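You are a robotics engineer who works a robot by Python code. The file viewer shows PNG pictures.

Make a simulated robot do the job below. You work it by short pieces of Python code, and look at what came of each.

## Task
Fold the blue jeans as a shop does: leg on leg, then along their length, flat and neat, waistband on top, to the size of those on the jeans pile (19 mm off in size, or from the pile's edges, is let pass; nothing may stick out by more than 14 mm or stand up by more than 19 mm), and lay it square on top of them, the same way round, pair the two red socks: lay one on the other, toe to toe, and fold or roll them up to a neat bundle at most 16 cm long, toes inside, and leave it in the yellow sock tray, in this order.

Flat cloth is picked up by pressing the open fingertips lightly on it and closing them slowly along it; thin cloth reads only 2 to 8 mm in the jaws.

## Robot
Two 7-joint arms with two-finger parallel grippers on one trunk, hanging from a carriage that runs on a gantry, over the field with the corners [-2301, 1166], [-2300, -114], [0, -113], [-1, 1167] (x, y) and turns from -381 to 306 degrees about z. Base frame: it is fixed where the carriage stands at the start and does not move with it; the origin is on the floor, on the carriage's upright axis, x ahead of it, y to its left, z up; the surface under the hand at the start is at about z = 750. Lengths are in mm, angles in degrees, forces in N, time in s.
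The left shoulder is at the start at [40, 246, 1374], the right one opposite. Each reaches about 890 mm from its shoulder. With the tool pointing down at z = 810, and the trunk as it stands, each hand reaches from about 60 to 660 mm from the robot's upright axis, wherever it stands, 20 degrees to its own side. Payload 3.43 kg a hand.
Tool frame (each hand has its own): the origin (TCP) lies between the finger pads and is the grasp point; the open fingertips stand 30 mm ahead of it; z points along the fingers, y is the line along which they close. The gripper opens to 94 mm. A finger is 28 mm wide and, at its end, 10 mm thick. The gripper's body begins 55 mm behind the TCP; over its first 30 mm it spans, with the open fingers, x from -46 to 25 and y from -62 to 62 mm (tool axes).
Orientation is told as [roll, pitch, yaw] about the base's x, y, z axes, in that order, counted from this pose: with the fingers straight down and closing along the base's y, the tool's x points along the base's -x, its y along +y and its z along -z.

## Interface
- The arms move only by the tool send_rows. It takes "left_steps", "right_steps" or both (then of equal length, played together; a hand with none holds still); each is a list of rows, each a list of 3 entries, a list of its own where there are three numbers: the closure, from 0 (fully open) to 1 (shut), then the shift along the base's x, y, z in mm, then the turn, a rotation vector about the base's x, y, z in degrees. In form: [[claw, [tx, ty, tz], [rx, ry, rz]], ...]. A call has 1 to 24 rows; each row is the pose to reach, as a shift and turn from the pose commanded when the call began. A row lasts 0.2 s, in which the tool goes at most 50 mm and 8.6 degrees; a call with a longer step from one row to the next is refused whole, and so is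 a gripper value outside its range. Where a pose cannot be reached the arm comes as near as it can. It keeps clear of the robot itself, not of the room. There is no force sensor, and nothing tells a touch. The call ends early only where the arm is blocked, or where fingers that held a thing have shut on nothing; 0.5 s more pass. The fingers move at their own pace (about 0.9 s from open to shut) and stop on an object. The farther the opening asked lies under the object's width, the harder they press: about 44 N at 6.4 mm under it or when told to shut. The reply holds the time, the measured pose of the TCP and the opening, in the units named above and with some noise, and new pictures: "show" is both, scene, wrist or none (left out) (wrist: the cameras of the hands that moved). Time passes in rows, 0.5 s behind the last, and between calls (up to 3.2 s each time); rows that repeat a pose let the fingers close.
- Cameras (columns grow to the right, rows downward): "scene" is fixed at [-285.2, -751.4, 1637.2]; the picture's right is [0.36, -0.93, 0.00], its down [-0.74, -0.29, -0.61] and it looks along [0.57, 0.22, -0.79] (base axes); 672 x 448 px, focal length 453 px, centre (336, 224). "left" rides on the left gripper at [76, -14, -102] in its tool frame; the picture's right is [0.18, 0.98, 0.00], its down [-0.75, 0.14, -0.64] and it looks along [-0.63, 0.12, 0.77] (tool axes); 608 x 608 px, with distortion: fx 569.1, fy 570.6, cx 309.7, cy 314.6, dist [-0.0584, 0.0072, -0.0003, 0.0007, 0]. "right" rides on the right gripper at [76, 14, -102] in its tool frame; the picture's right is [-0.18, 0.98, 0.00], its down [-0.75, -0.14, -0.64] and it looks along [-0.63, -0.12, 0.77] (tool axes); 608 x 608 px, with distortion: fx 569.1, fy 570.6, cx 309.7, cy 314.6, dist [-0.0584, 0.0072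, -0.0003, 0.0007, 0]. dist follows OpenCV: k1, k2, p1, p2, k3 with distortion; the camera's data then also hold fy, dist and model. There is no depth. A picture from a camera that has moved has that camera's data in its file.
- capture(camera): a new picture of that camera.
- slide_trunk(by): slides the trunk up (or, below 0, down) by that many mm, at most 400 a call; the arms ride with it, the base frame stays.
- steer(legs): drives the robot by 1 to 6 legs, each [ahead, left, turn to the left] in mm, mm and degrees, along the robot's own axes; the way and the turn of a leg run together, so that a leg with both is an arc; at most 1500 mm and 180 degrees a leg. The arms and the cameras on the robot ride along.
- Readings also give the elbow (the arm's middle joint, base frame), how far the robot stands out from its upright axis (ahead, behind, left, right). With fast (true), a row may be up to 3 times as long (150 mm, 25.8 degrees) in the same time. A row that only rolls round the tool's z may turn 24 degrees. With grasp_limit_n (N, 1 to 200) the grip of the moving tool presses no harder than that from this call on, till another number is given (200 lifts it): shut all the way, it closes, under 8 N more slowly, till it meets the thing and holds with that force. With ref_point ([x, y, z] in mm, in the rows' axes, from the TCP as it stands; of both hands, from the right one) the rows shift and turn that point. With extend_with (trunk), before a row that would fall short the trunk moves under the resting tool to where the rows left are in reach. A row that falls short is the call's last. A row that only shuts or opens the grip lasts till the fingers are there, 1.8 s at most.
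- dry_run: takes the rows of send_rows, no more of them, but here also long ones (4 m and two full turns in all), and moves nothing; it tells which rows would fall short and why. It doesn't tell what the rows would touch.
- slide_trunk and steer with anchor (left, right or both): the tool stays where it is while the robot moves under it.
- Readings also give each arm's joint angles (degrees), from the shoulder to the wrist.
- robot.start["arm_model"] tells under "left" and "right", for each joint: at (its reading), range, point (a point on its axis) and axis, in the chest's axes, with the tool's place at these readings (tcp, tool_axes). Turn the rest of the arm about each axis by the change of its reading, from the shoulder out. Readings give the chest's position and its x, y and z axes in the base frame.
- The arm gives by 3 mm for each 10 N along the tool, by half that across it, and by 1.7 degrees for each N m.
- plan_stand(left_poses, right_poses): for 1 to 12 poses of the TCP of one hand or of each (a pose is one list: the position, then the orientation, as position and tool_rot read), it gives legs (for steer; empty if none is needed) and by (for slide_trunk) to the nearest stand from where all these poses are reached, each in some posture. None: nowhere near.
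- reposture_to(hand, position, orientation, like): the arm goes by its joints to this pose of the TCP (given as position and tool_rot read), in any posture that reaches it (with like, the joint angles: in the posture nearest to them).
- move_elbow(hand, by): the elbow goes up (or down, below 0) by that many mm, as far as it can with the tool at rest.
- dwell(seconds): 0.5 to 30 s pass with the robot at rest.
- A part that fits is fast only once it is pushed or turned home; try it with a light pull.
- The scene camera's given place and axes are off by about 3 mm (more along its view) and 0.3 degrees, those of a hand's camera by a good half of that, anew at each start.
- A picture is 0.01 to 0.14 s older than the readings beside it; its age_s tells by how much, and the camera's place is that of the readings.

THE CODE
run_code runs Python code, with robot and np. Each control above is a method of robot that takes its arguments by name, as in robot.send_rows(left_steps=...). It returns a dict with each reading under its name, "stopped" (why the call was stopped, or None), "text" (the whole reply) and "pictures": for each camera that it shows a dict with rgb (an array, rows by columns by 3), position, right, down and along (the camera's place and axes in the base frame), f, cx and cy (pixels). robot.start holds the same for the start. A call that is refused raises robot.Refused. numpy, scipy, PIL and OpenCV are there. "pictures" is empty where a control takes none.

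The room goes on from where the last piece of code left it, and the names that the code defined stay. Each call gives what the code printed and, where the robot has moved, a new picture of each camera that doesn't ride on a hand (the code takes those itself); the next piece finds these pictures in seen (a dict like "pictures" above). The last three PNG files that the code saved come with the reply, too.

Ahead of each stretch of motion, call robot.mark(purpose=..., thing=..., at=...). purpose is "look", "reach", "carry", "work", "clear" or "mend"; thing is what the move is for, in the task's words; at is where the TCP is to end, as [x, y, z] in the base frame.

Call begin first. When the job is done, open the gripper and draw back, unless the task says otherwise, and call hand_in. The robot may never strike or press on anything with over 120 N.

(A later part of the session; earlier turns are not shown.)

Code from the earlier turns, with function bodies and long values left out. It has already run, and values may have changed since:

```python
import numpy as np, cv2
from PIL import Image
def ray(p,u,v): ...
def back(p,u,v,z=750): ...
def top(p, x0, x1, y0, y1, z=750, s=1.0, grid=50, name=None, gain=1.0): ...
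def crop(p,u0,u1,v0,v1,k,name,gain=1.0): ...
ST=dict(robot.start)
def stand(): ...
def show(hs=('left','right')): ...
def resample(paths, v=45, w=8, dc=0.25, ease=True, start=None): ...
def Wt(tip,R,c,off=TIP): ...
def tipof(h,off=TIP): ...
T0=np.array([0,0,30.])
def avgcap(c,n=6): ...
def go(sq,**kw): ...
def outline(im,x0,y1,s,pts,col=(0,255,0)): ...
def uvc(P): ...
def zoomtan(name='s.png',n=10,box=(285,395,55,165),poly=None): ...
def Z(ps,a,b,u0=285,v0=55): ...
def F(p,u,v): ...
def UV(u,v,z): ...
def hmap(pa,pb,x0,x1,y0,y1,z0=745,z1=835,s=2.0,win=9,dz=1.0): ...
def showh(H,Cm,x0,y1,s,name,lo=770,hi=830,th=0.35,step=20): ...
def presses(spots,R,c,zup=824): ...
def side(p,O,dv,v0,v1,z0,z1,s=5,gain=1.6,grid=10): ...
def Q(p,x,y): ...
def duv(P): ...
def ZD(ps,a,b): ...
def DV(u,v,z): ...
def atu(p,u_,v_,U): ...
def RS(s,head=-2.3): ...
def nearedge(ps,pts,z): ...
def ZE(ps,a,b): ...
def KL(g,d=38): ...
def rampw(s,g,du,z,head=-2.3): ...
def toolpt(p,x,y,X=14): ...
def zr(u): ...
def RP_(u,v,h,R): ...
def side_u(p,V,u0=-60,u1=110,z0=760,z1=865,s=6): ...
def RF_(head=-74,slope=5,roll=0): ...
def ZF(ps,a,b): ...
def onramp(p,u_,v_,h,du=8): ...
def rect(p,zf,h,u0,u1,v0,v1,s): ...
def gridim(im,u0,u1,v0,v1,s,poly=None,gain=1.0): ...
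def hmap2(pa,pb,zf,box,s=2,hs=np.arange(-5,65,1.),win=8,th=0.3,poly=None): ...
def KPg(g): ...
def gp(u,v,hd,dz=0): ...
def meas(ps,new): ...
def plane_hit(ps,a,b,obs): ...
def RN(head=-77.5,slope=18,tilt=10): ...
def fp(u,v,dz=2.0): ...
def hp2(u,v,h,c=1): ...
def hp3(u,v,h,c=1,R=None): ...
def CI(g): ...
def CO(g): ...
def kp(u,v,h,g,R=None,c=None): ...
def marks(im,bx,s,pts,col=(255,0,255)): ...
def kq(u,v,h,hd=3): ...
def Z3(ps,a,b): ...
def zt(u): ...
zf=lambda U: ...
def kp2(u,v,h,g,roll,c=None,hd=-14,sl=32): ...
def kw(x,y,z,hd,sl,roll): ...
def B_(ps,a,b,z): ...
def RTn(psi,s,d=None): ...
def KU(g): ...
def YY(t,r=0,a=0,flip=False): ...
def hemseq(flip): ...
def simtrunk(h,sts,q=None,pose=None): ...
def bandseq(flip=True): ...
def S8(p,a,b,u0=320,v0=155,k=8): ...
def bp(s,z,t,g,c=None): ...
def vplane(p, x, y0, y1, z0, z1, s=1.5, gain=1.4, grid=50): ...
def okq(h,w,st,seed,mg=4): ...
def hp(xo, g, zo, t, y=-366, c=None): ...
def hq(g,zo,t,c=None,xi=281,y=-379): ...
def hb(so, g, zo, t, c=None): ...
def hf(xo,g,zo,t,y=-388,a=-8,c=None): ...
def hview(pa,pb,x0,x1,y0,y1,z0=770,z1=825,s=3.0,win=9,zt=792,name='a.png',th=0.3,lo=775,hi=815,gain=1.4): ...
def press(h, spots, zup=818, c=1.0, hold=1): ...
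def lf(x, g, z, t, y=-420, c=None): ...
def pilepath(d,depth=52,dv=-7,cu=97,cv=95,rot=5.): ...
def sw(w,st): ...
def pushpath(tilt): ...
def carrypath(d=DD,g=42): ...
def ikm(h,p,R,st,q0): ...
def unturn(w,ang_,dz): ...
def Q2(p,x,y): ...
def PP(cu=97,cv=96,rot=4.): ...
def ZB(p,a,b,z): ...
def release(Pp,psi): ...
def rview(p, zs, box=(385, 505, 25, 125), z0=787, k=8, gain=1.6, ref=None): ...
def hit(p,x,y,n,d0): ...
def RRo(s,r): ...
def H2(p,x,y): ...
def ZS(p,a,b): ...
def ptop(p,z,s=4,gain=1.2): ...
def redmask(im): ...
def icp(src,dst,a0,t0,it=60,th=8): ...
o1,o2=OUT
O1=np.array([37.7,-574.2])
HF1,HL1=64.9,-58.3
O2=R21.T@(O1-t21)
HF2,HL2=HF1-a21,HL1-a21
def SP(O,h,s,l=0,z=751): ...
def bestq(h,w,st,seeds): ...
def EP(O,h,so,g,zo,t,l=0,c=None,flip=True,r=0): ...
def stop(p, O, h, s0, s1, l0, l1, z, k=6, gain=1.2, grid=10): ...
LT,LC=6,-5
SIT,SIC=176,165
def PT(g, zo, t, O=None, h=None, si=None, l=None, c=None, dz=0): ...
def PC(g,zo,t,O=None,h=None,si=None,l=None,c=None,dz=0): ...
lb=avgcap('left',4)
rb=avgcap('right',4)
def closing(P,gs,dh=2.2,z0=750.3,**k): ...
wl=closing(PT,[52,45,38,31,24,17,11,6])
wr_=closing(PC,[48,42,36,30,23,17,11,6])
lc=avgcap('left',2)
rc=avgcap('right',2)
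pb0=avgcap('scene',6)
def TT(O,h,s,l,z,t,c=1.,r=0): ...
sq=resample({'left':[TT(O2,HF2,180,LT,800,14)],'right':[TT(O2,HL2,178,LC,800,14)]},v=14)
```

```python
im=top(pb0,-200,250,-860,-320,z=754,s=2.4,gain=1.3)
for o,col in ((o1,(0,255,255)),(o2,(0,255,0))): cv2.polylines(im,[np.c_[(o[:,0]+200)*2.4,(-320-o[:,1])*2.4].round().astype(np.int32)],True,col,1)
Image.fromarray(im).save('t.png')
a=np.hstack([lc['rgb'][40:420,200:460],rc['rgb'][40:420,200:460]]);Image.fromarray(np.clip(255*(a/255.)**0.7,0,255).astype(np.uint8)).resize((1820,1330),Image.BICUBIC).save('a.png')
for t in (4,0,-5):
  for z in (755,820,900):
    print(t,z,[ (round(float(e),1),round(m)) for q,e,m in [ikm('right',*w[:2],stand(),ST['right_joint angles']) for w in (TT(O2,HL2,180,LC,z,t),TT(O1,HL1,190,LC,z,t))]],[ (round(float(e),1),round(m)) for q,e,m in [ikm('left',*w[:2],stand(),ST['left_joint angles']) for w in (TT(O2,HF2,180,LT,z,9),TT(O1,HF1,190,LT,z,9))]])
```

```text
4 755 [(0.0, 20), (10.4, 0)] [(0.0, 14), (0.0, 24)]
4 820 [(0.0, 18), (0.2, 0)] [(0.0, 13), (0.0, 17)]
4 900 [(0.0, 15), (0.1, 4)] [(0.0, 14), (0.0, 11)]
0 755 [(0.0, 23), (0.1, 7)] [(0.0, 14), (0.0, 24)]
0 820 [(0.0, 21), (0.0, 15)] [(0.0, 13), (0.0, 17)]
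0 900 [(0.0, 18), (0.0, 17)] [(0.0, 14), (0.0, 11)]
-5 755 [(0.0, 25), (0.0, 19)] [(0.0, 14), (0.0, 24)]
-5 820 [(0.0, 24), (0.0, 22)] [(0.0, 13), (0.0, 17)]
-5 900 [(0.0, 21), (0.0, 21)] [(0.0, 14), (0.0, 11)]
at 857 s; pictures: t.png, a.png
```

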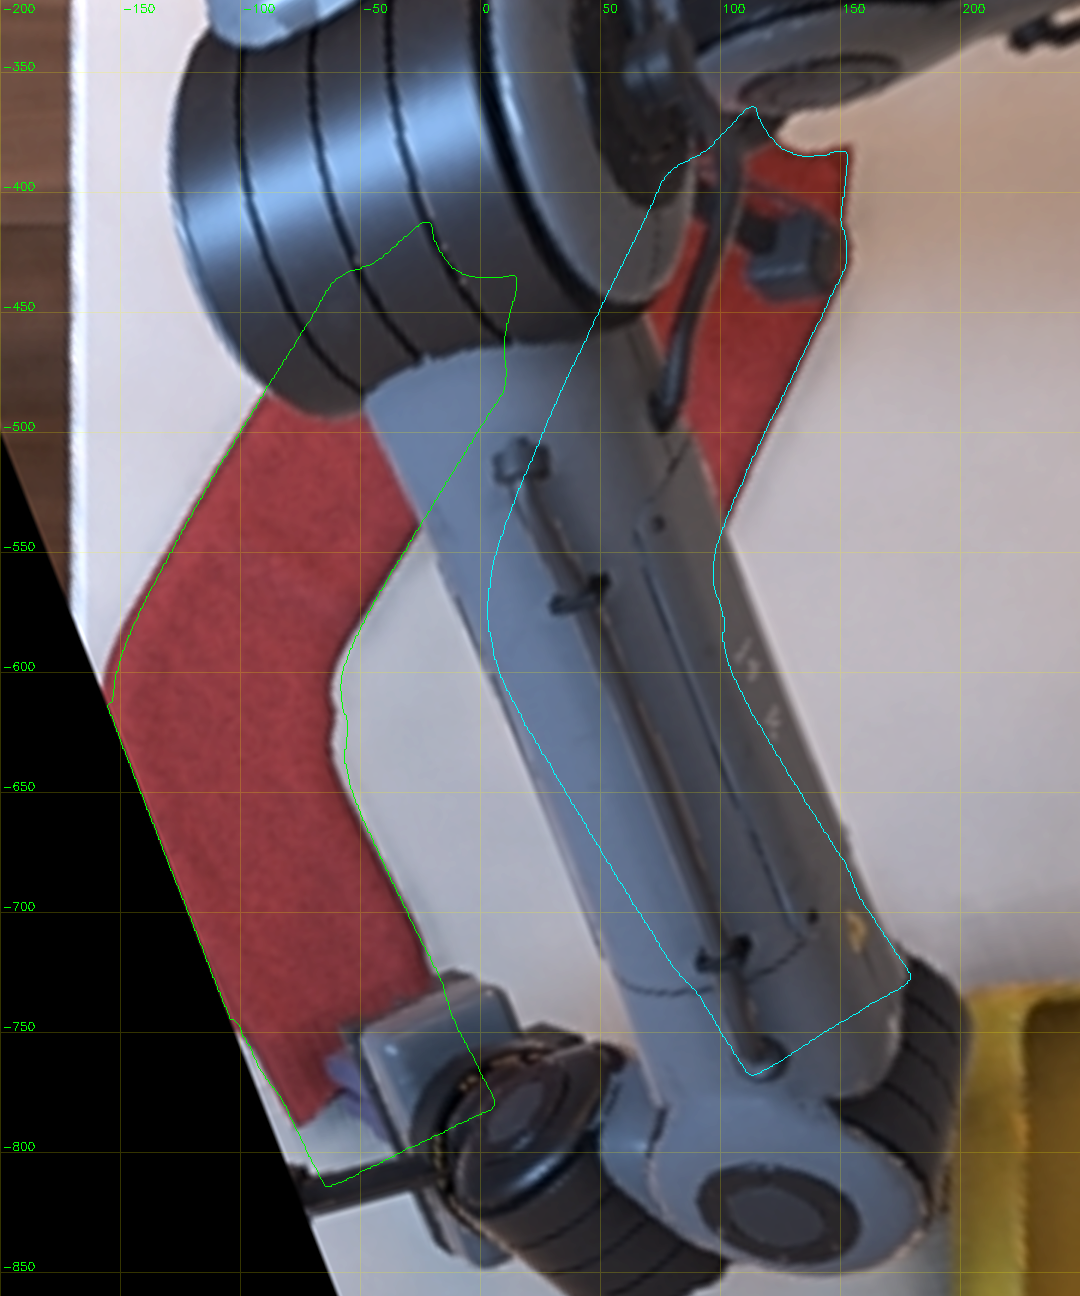

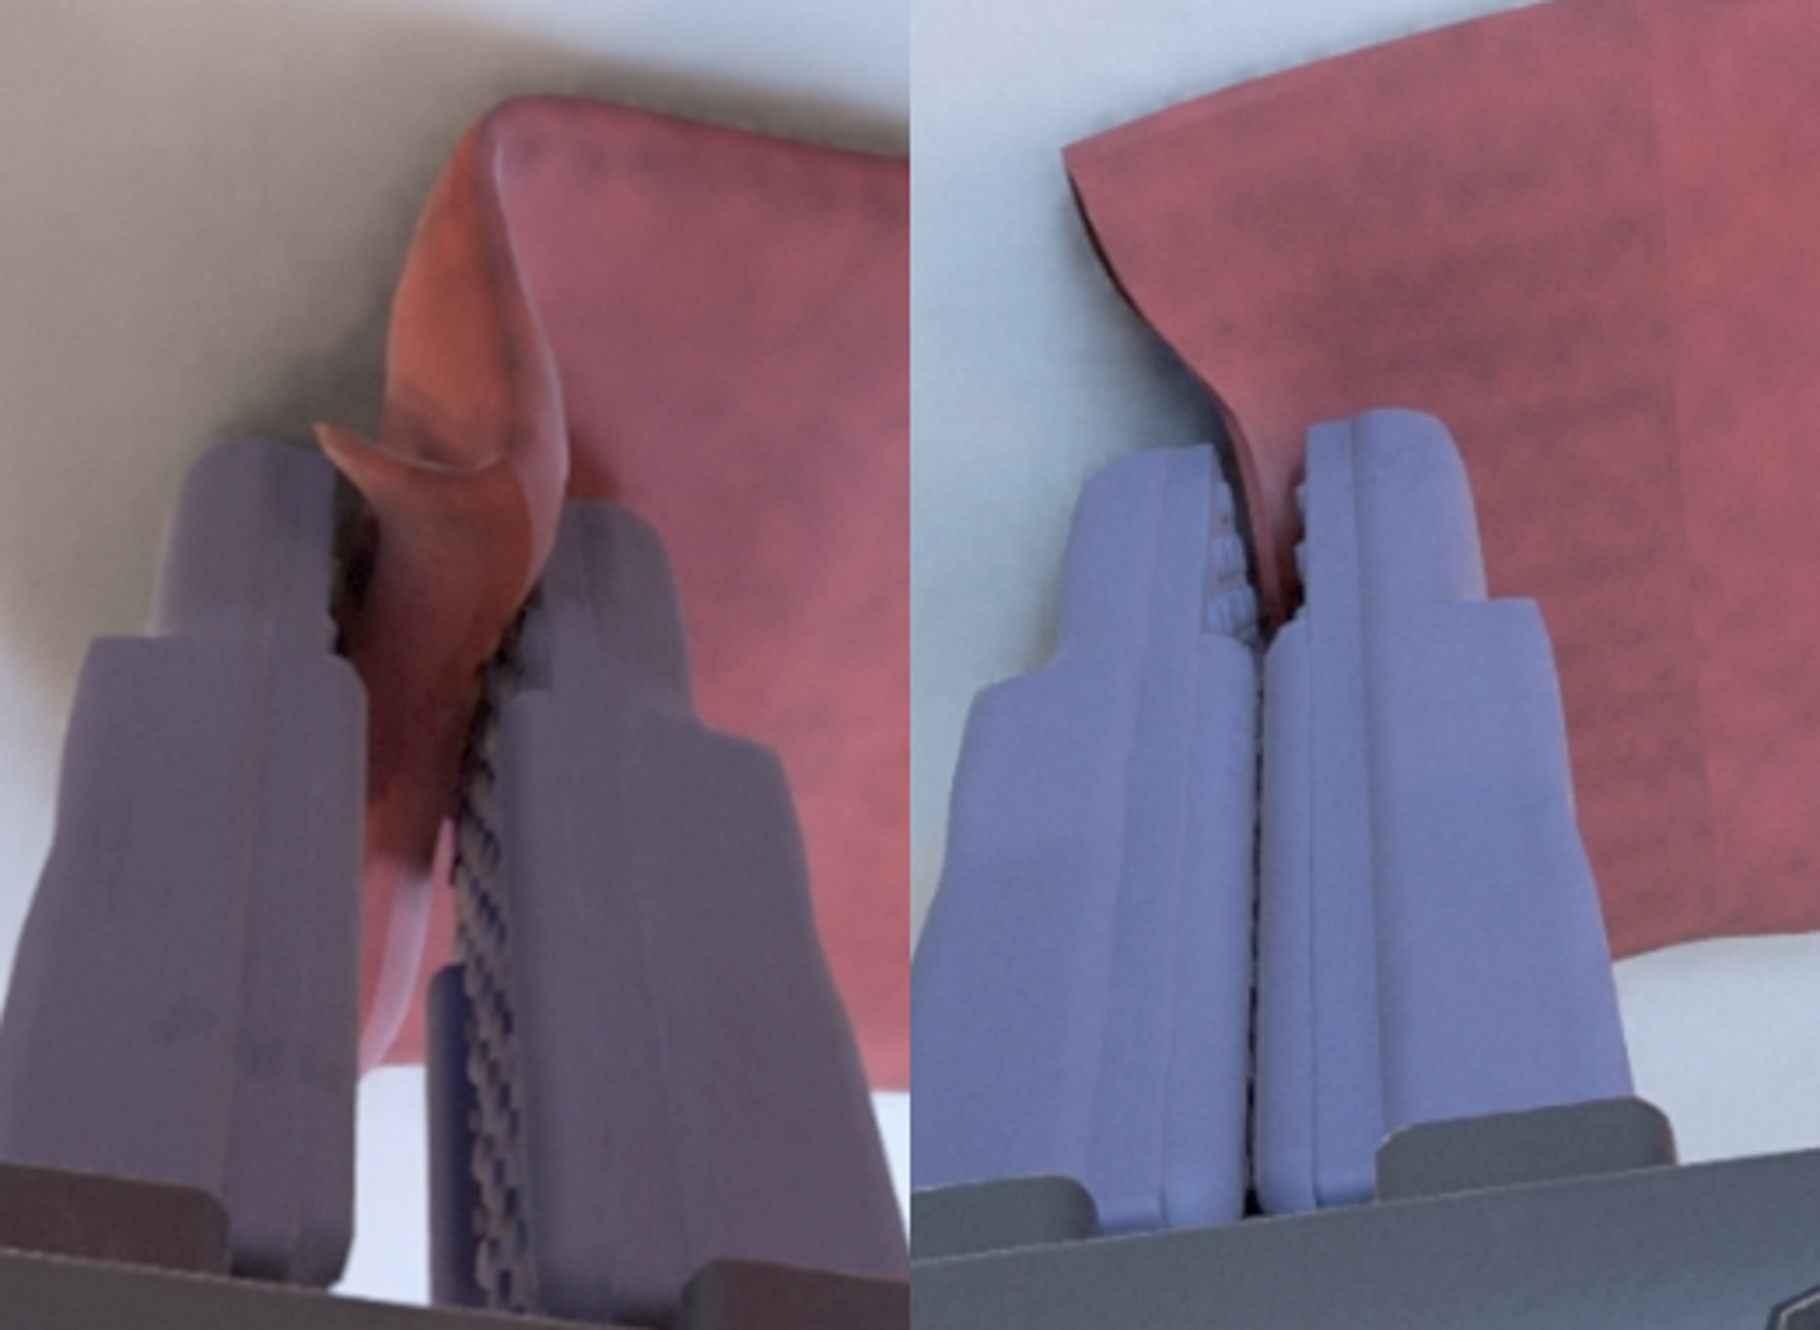

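```python
sq=resample({'left':[TT(O2,HF2,178,LT,800,9)],'right':[TT(O2,HL2,178,LC,800,2)]},v=12)
go(sq);show()
ld=avgcap('left',2);rd=avgcap('right',2);pb1=avgcap('scene',6)
Image.fromarray(np.hstack([p['rgb'] for p in (ld,rd)])).resize((1824,912),Image.BICUBIC).save('a.png')
crop(pb1,140,480,260,448,4,'s.png',1.3)
```

```text
dry 6 every row is in reach
t 859.0 stopped None stand [-1.0000e-01 -1.1010e+02  1.1988e+03 -7.2200e+01]
  left [-19.8, -459.6, 829.8] [8.8, -0.1, 148.8] gap 4.7 err [-0.3  0.1  0.2] q [92.4, -9.8, -111.3, 99.7, -63.7, -8.9, 59.5] el [265.0, -412.0, 1201.0]
  right [-36.3, -772.5, 829.8] [2.0, 0.0, 25.9] gap 2.8 err [-0.2 -0.3 -0.2] q [93.0, 18.0, -123.4, 55.1, -65.8, 21.4, 32.2] el [-197.0, -563.0, 1199.0]
at 859 s; pictures: scene, a.png, s.png
```

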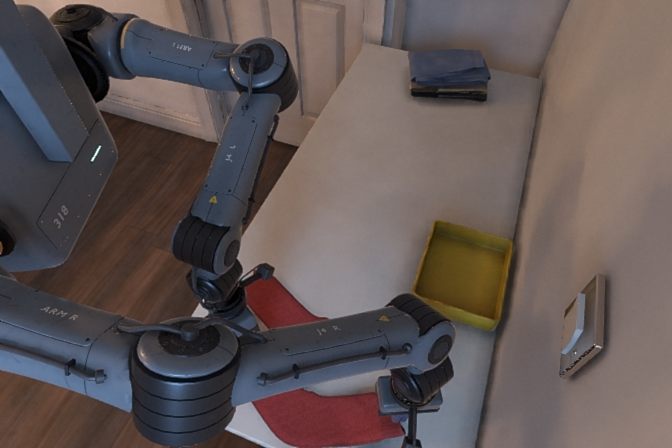

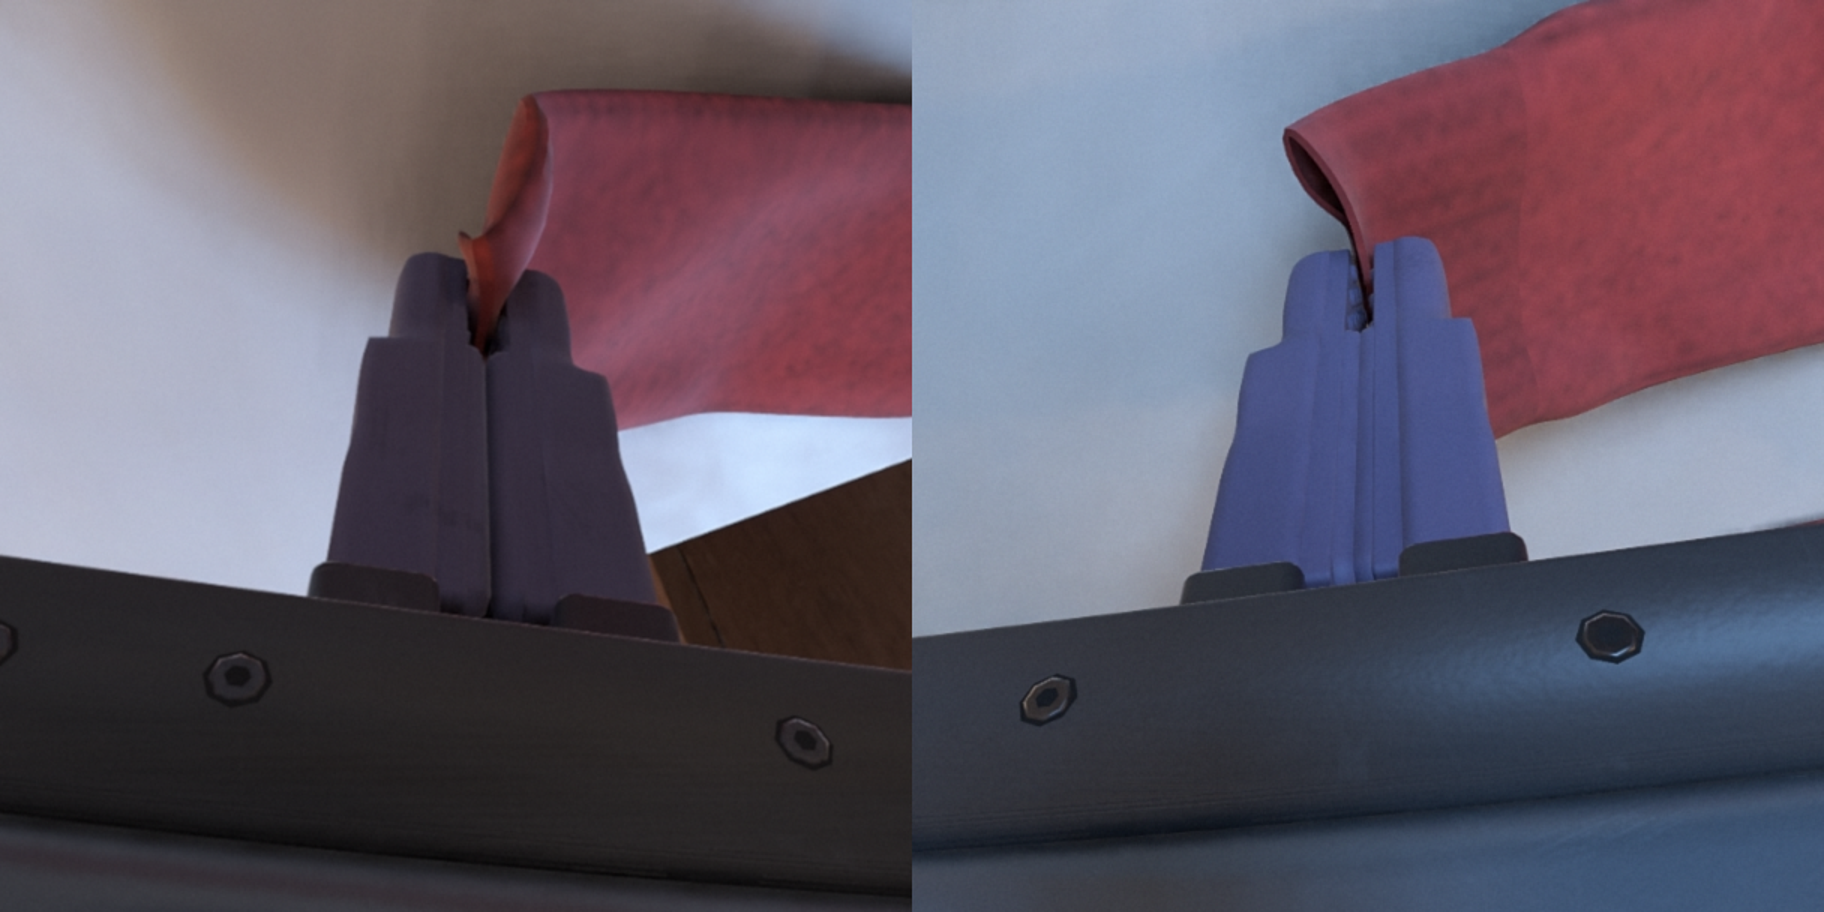

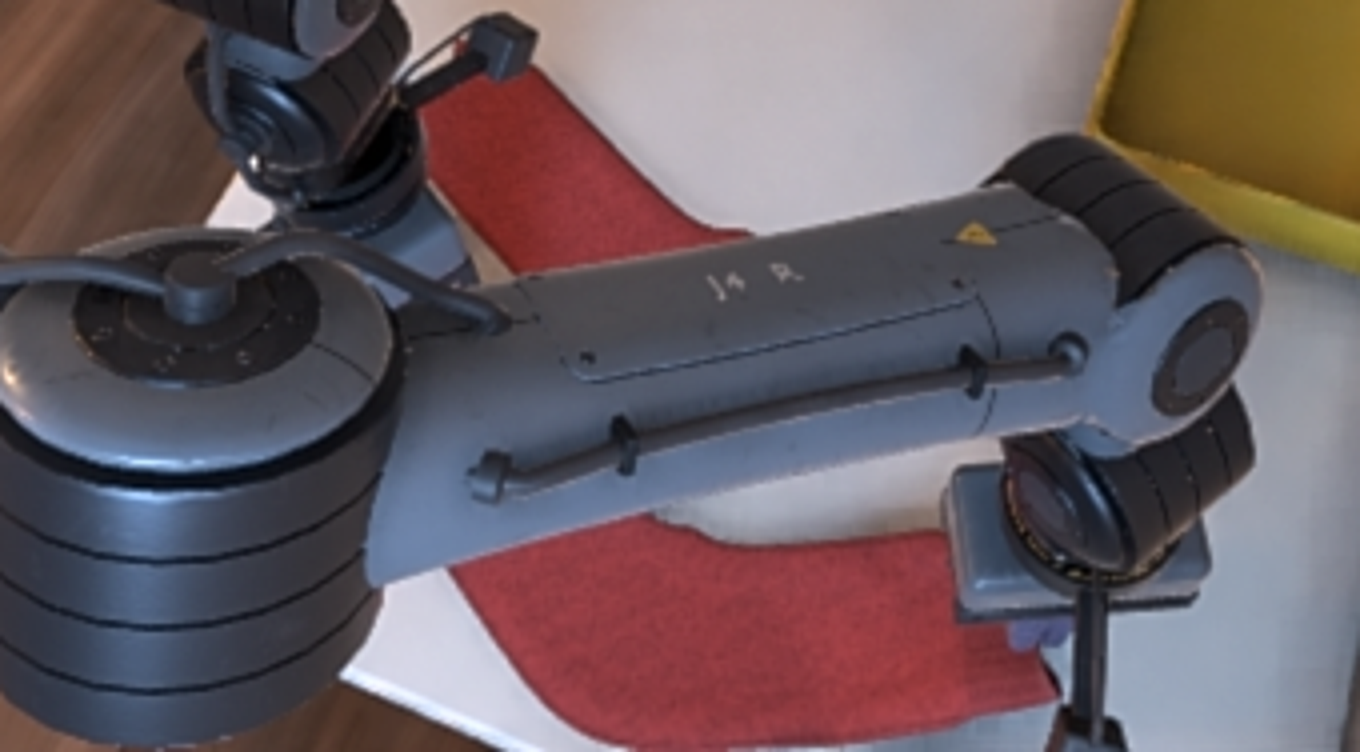

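```python
ST_,SC_=178,188
T1=SP(O1,HF1,ST_,LT);C1=SP(O1,HL1,SC_,LC);ch=(T1-C1)/np.linalg.norm(T1-C1);nx_=np.array([ch[1],-ch[0],0]);print(T1,C1,nx_,np.linalg.norm(T1-C1))
def both(d,z,tl=9,tr=0,sl=0,al=0):
    # both ends d behind their goal (toward the heel), at height z
    return Wt(T1*[1,1,0]-nx_*d-ch*sl+ch*al+[0,0,z],YY(-tl,0,HF1,True),1,T0),Wt(C1*[1,1,0]-nx_*d+ch*sl+ch*al+[0,0,z],YY(-tr,0,HL1,True),1,T0)
a1=(TT(O2,HF2,178,LT,865,9),TT(O2,HL2,184,LC,865,0));a2=both(135,898,sl=2)
sq=resample({'left':[a1[0],a2[0]],'right':[a1[1],a2[1]]},v=[16,14])
go(sq);robot.dwell(seconds=0.6);show()
le=avgcap('left',2);re_=avgcap('right',2);pb2=avgcap('scene',6)
Image.fromarray(np.hstack([p['rgb'] for p in (le,re_)])).resize((1824,912),Image.BICUBIC).save('a.png')
crop(pb2,140,480,230,448,4,'s.png',1.3)
```

```text
[ 118.64091004 -415.55395031  751.        ] [ 140.74272595 -731.52513032  751.        ] [0.99756252 0.06977834 0.        ] 316.74323490704495
dry 10 every row is in reach
t 861.5 stopped None stand [-1.0000e-01 -1.1010e+02  1.1991e+03 -7.2200e+01]
  left [-13.9, -422.7, 928.3] [9.2, 0.0, 154.7] gap 4.7 err [-0.   0.   0.7] q [104.7, -7.3, -101.9, 113.6, -69.7, -1.0, 77.6] el [276.0, -403.0, 1277.0]
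  right [6.3, -738.8, 928.3] [-0.2, -0.1, 31.8] gap 2.8 err [0.4 0.2 0.3] q [103.2, 20.7, -117.0, 70.3, -72.7, 19.0, 35.6] el [-213.0, -558.0, 1260.0]
at 862 s; pictures: scene, a.png, s.png
```

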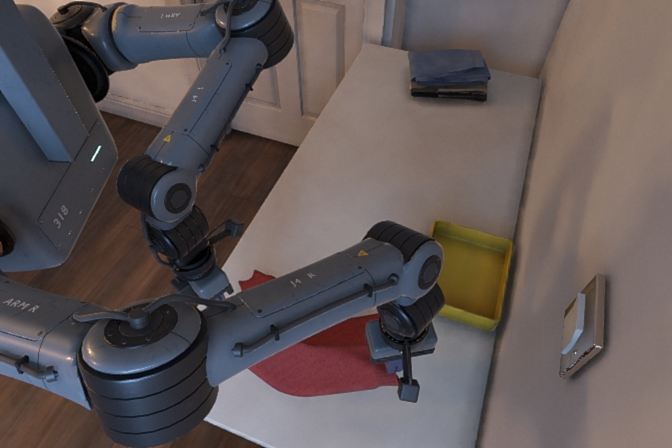

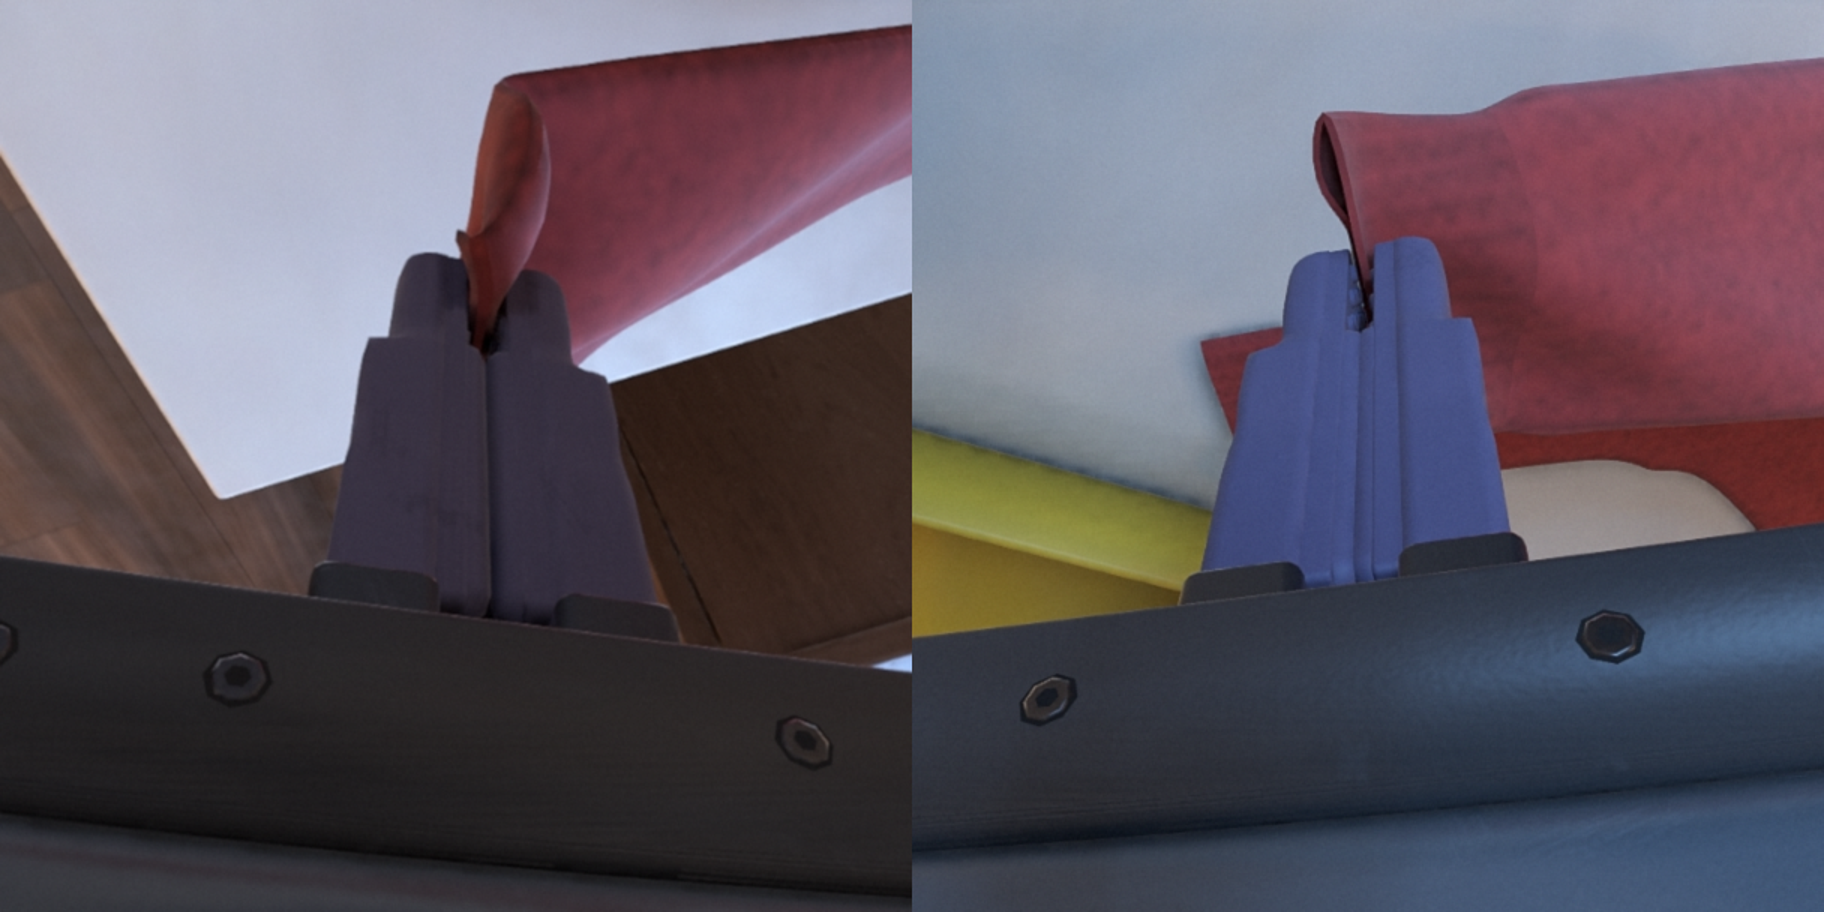

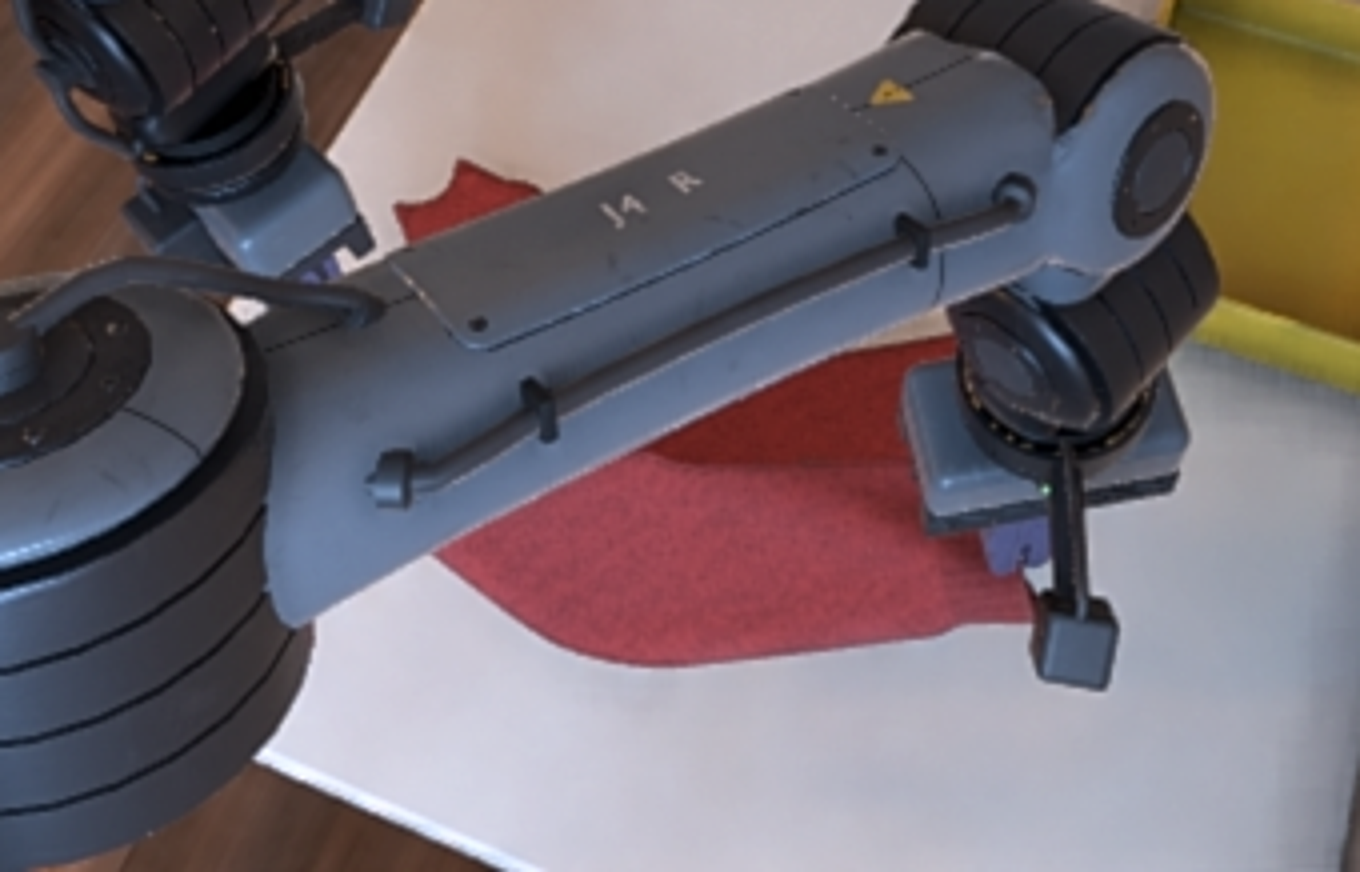

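```python
Tn=tipof('left',T0);Cn=tipof('right',T0);mid_=(Tn+Cn)/2
H1=np.array([3+5,-574+2,754.]);print('target heel: d',(H1-T1)@nx_,'al',(H1-(T1+C1)/2)@ch)
for px in ((570,645),(600,657),(640,665),(680,664)):
    d=ray(pb2,140+px[0]/4-.5,230+px[1]/4-.5)
    for z in (770,790,810,830):
        X=pb2['position']+d*(z-pb2['position'][2])/d[2]+[7,2,0];r=X-mid_;print(px,z,'d',round(r@nx_),'al',round(r@ch),'rad',round(np.hypot(r@nx_,r[2]+3)),end=' | ')
    print()
print(back(re_,(1200-912)/1.5,340/1.5,754),SP(O1,HL1,206.5,35))
```

```text
target heel: d -121.28777021422745 al 10.027240295590317
(570, 645) 770 d -61 al 28 rad 139 | (570, 645) 790 d -66 al 23 rad 125 | (570, 645) 810 d -72 al 19 rad 111 | (570, 645) 830 d -77 al 15 rad 101 | 
(600, 657) 770 d -62 al 12 rad 140 | (600, 657) 790 d -67 al 8 rad 125 | (600, 657) 810 d -72 al 4 rad 112 | (600, 657) 830 d -78 al 1 rad 102 | 
(640, 665) 770 d -60 al -7 rad 139 | (640, 665) 790 d -65 al -10 rad 124 | (640, 665) 810 d -70 al -14 rad 111 | (640, 665) 830 d -76 al -17 rad 100 | 
(680, 664) 770 d -54 al -25 rad 136 | (680, 664) 790 d -59 al -28 rad 121 | (680, 664) 810 d -65 al -31 rad 107 | (680, 664) 830 d -70 al -34 rad 96 | 
[ 114.89665226 -769.1096704   754.        ] [ 116.43150712 -768.28400188  751.        ]
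at 862 s; pictures: none, as the robot has not moved
```

```python
path=[(85,890),(56,866),(50,855),(30,832),(13,802),(3,776),(1,768)]
ws=[both(d,z,tl=8,tr=-2,sl=1.5 if z>800 else 0) for d,z in path]
sq=resample({'left':[w[0] for w in ws],'right':[w[1] for w in ws]},v=[16,14,10,13,13,12,8])
go(sq);show()
lf=avgcap('left',3);rf=avgcap('right',3);pb3=avgcap('scene',6)
Image.fromarray(np.hstack([p['rgb'] for p in (lf,rf)])).resize((1824,912),Image.BICUBIC).save('a.png')
Image.fromarray(np.hstack([stop(lf,O1,HF1,110,240,-70,70,754),stop(rf,O1,HL1,100,230,-70,70,754)])).save('t.png')
crop(pb3,140,480,230,448,4,'s.png',1.3)
```

```text
dry 17 every row is in reach
t 866.1 stopped None stand [-3.00e-01 -1.10e+02  1.20e+03 -7.22e+01]
  left [118.7, -411.8, 797.4] [7.8, -0.1, 155.1] gap 4.7 err [-0.7  0.  -0.3] q [92.1, 11.1, -120.2, 118.4, -58.3, -18.6, 60.1] el [387.0, -383.0, 1197.0]
  right [139.3, -730.8, 798.1] [-2.0, -0.2, 31.7] gap 2.8 err [ 0.1 -0.1  0.1] q [84.7, -7.8, -124.7, 32.1, -63.7, 24.0, 34.0] el [-53.0, -515.0, 1151.0]
at 866 s; pictures: scene, a.png, t.png, s.png
```

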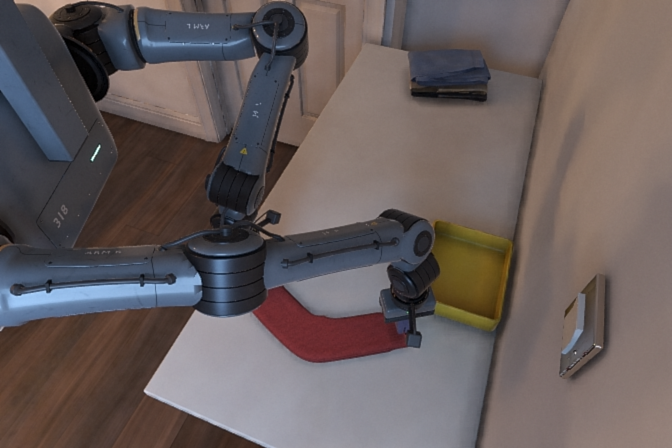

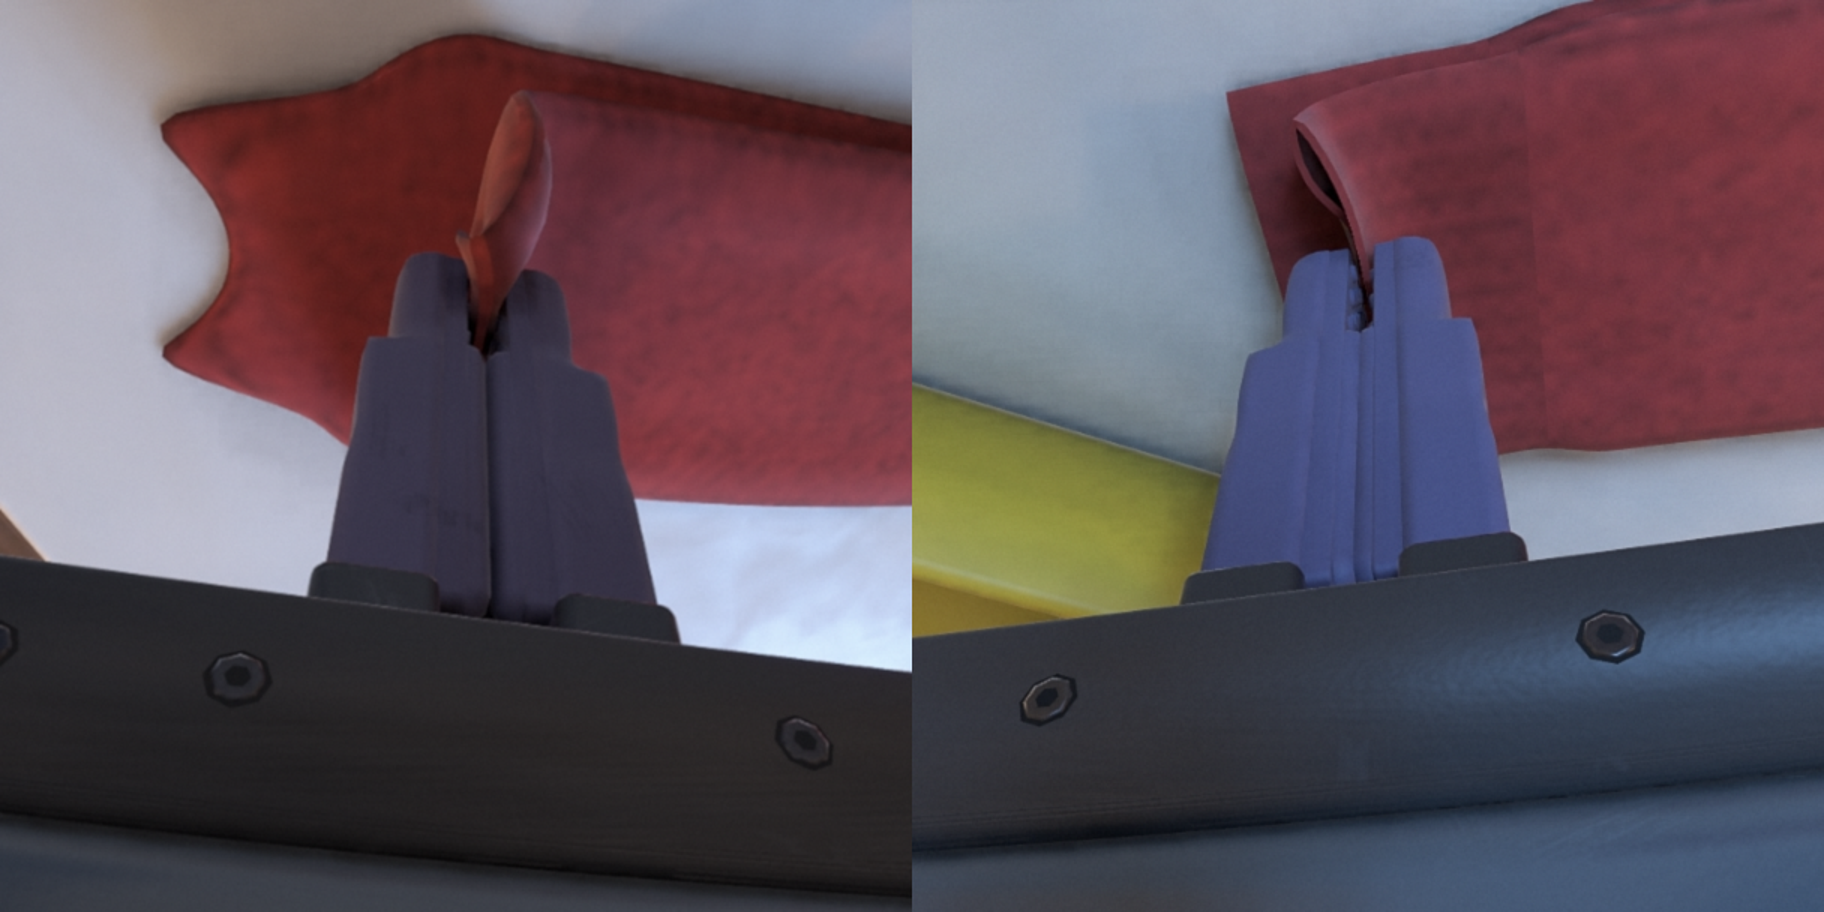

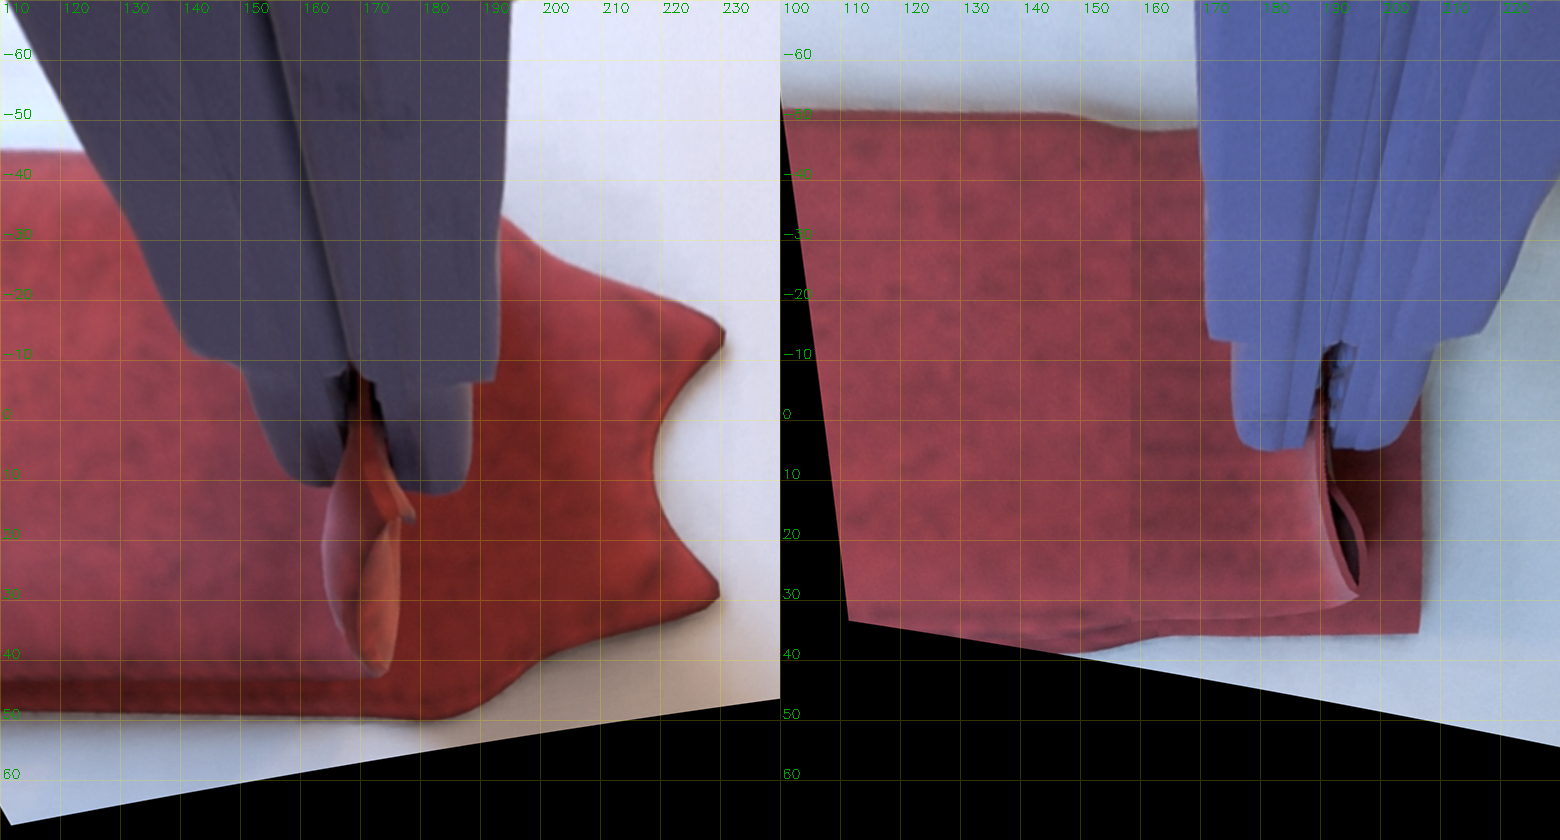

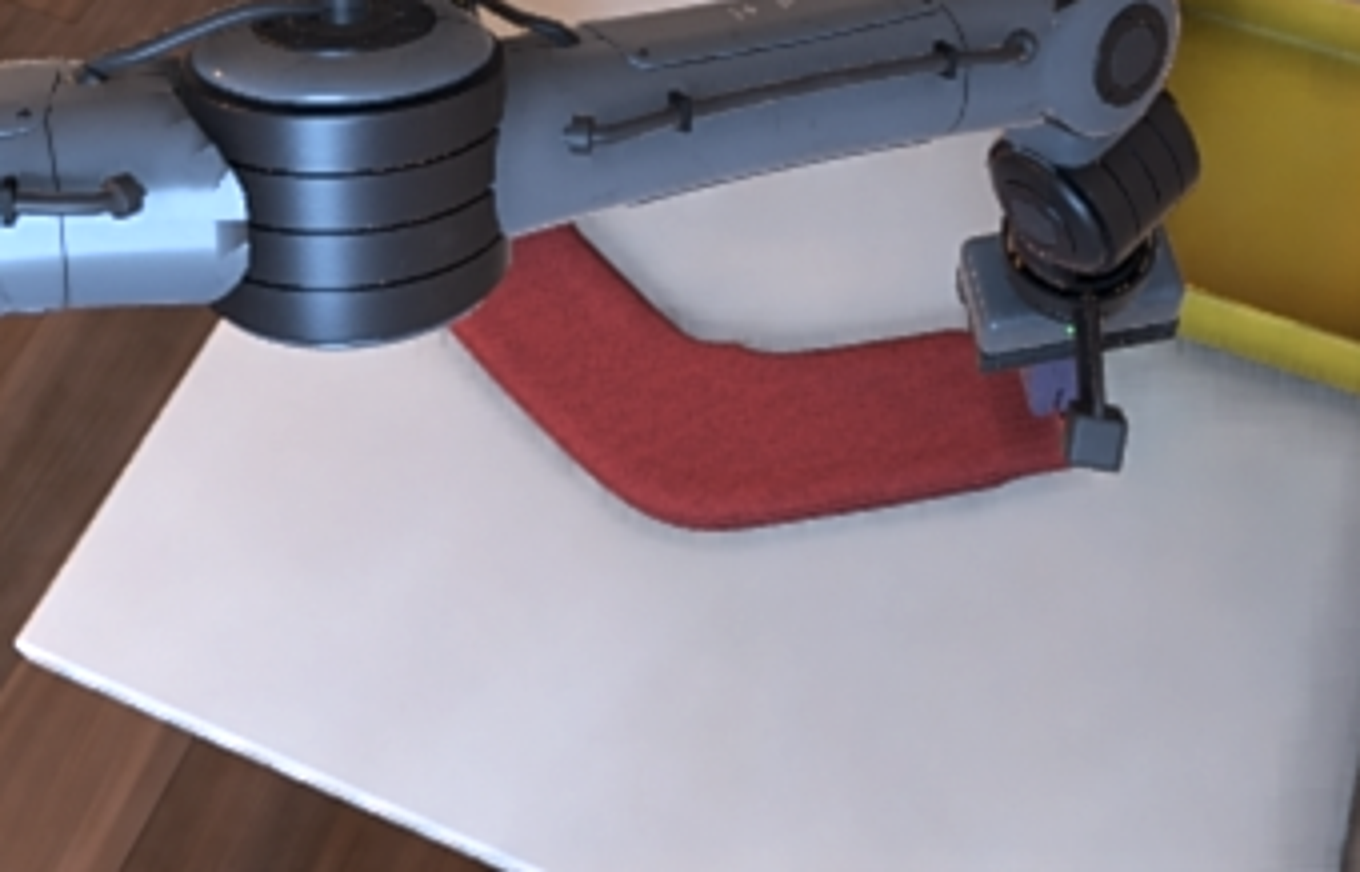

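```python
LT,LC=6.5,-5
SIT,SIC=179,188.5
k1=dict(O=O1,h=HF1);k2=dict(O=O1,h=HL1)
sq=resample({'left':[PT(4.7,757.3,5,c=1.,**k1)],'right':[PC(2.8,757.5,-2,c=1.,**k2)]},v=5)
gs=[(10,8),(18,14),(28,21),(40,28),(52,34),(56,36)]
op={'left':[PT(a,757.3,2.5-a*0.03,**k1) for a,b in gs],'right':[PC(b,757.8,-2,**k2) for a,b in gs]}
go(sq);go(op,grasp_limit_n=200);show()
lg=avgcap('left',3);rg=avgcap('right',3)
Image.fromarray(np.hstack([p['rgb'] for p in (lg,rg)])).resize((1824,912),Image.BICUBIC).save('a.png')
Image.fromarray(np.hstack([stop(lg,O1,HF1,120,250,-70,70,756),stop(rg,O1,HL1,110,240,-70,70,756)])).save('t.png')
```

```text
dry 4 every row is in reach
dry 6 every row is in reach
t 869.2 stopped None stand [-1.0000e-01 -1.1010e+02  1.1988e+03 -7.2200e+01]
  left [131.3, -389.5, 788.0] [0.9, -0.2, 155.0] gap 55.8 err [-0.3 -0.4  0.3] q [91.3, 10.6, -120.6, 117.7, -61.4, -13.1, 60.6] el [385.0, -384.0, 1191.0]
  right [149.9, -747.3, 787.3] [-2.0, -0.1, 31.7] gap 36.6 err [-0.  -0.9  0.1] q [81.3, -16.1, -146.9, 19.3, -52.7, 44.1, 42.8] el [-21.0, -488.0, 1124.0]
at 869 s; pictures: scene, a.png, t.png
```

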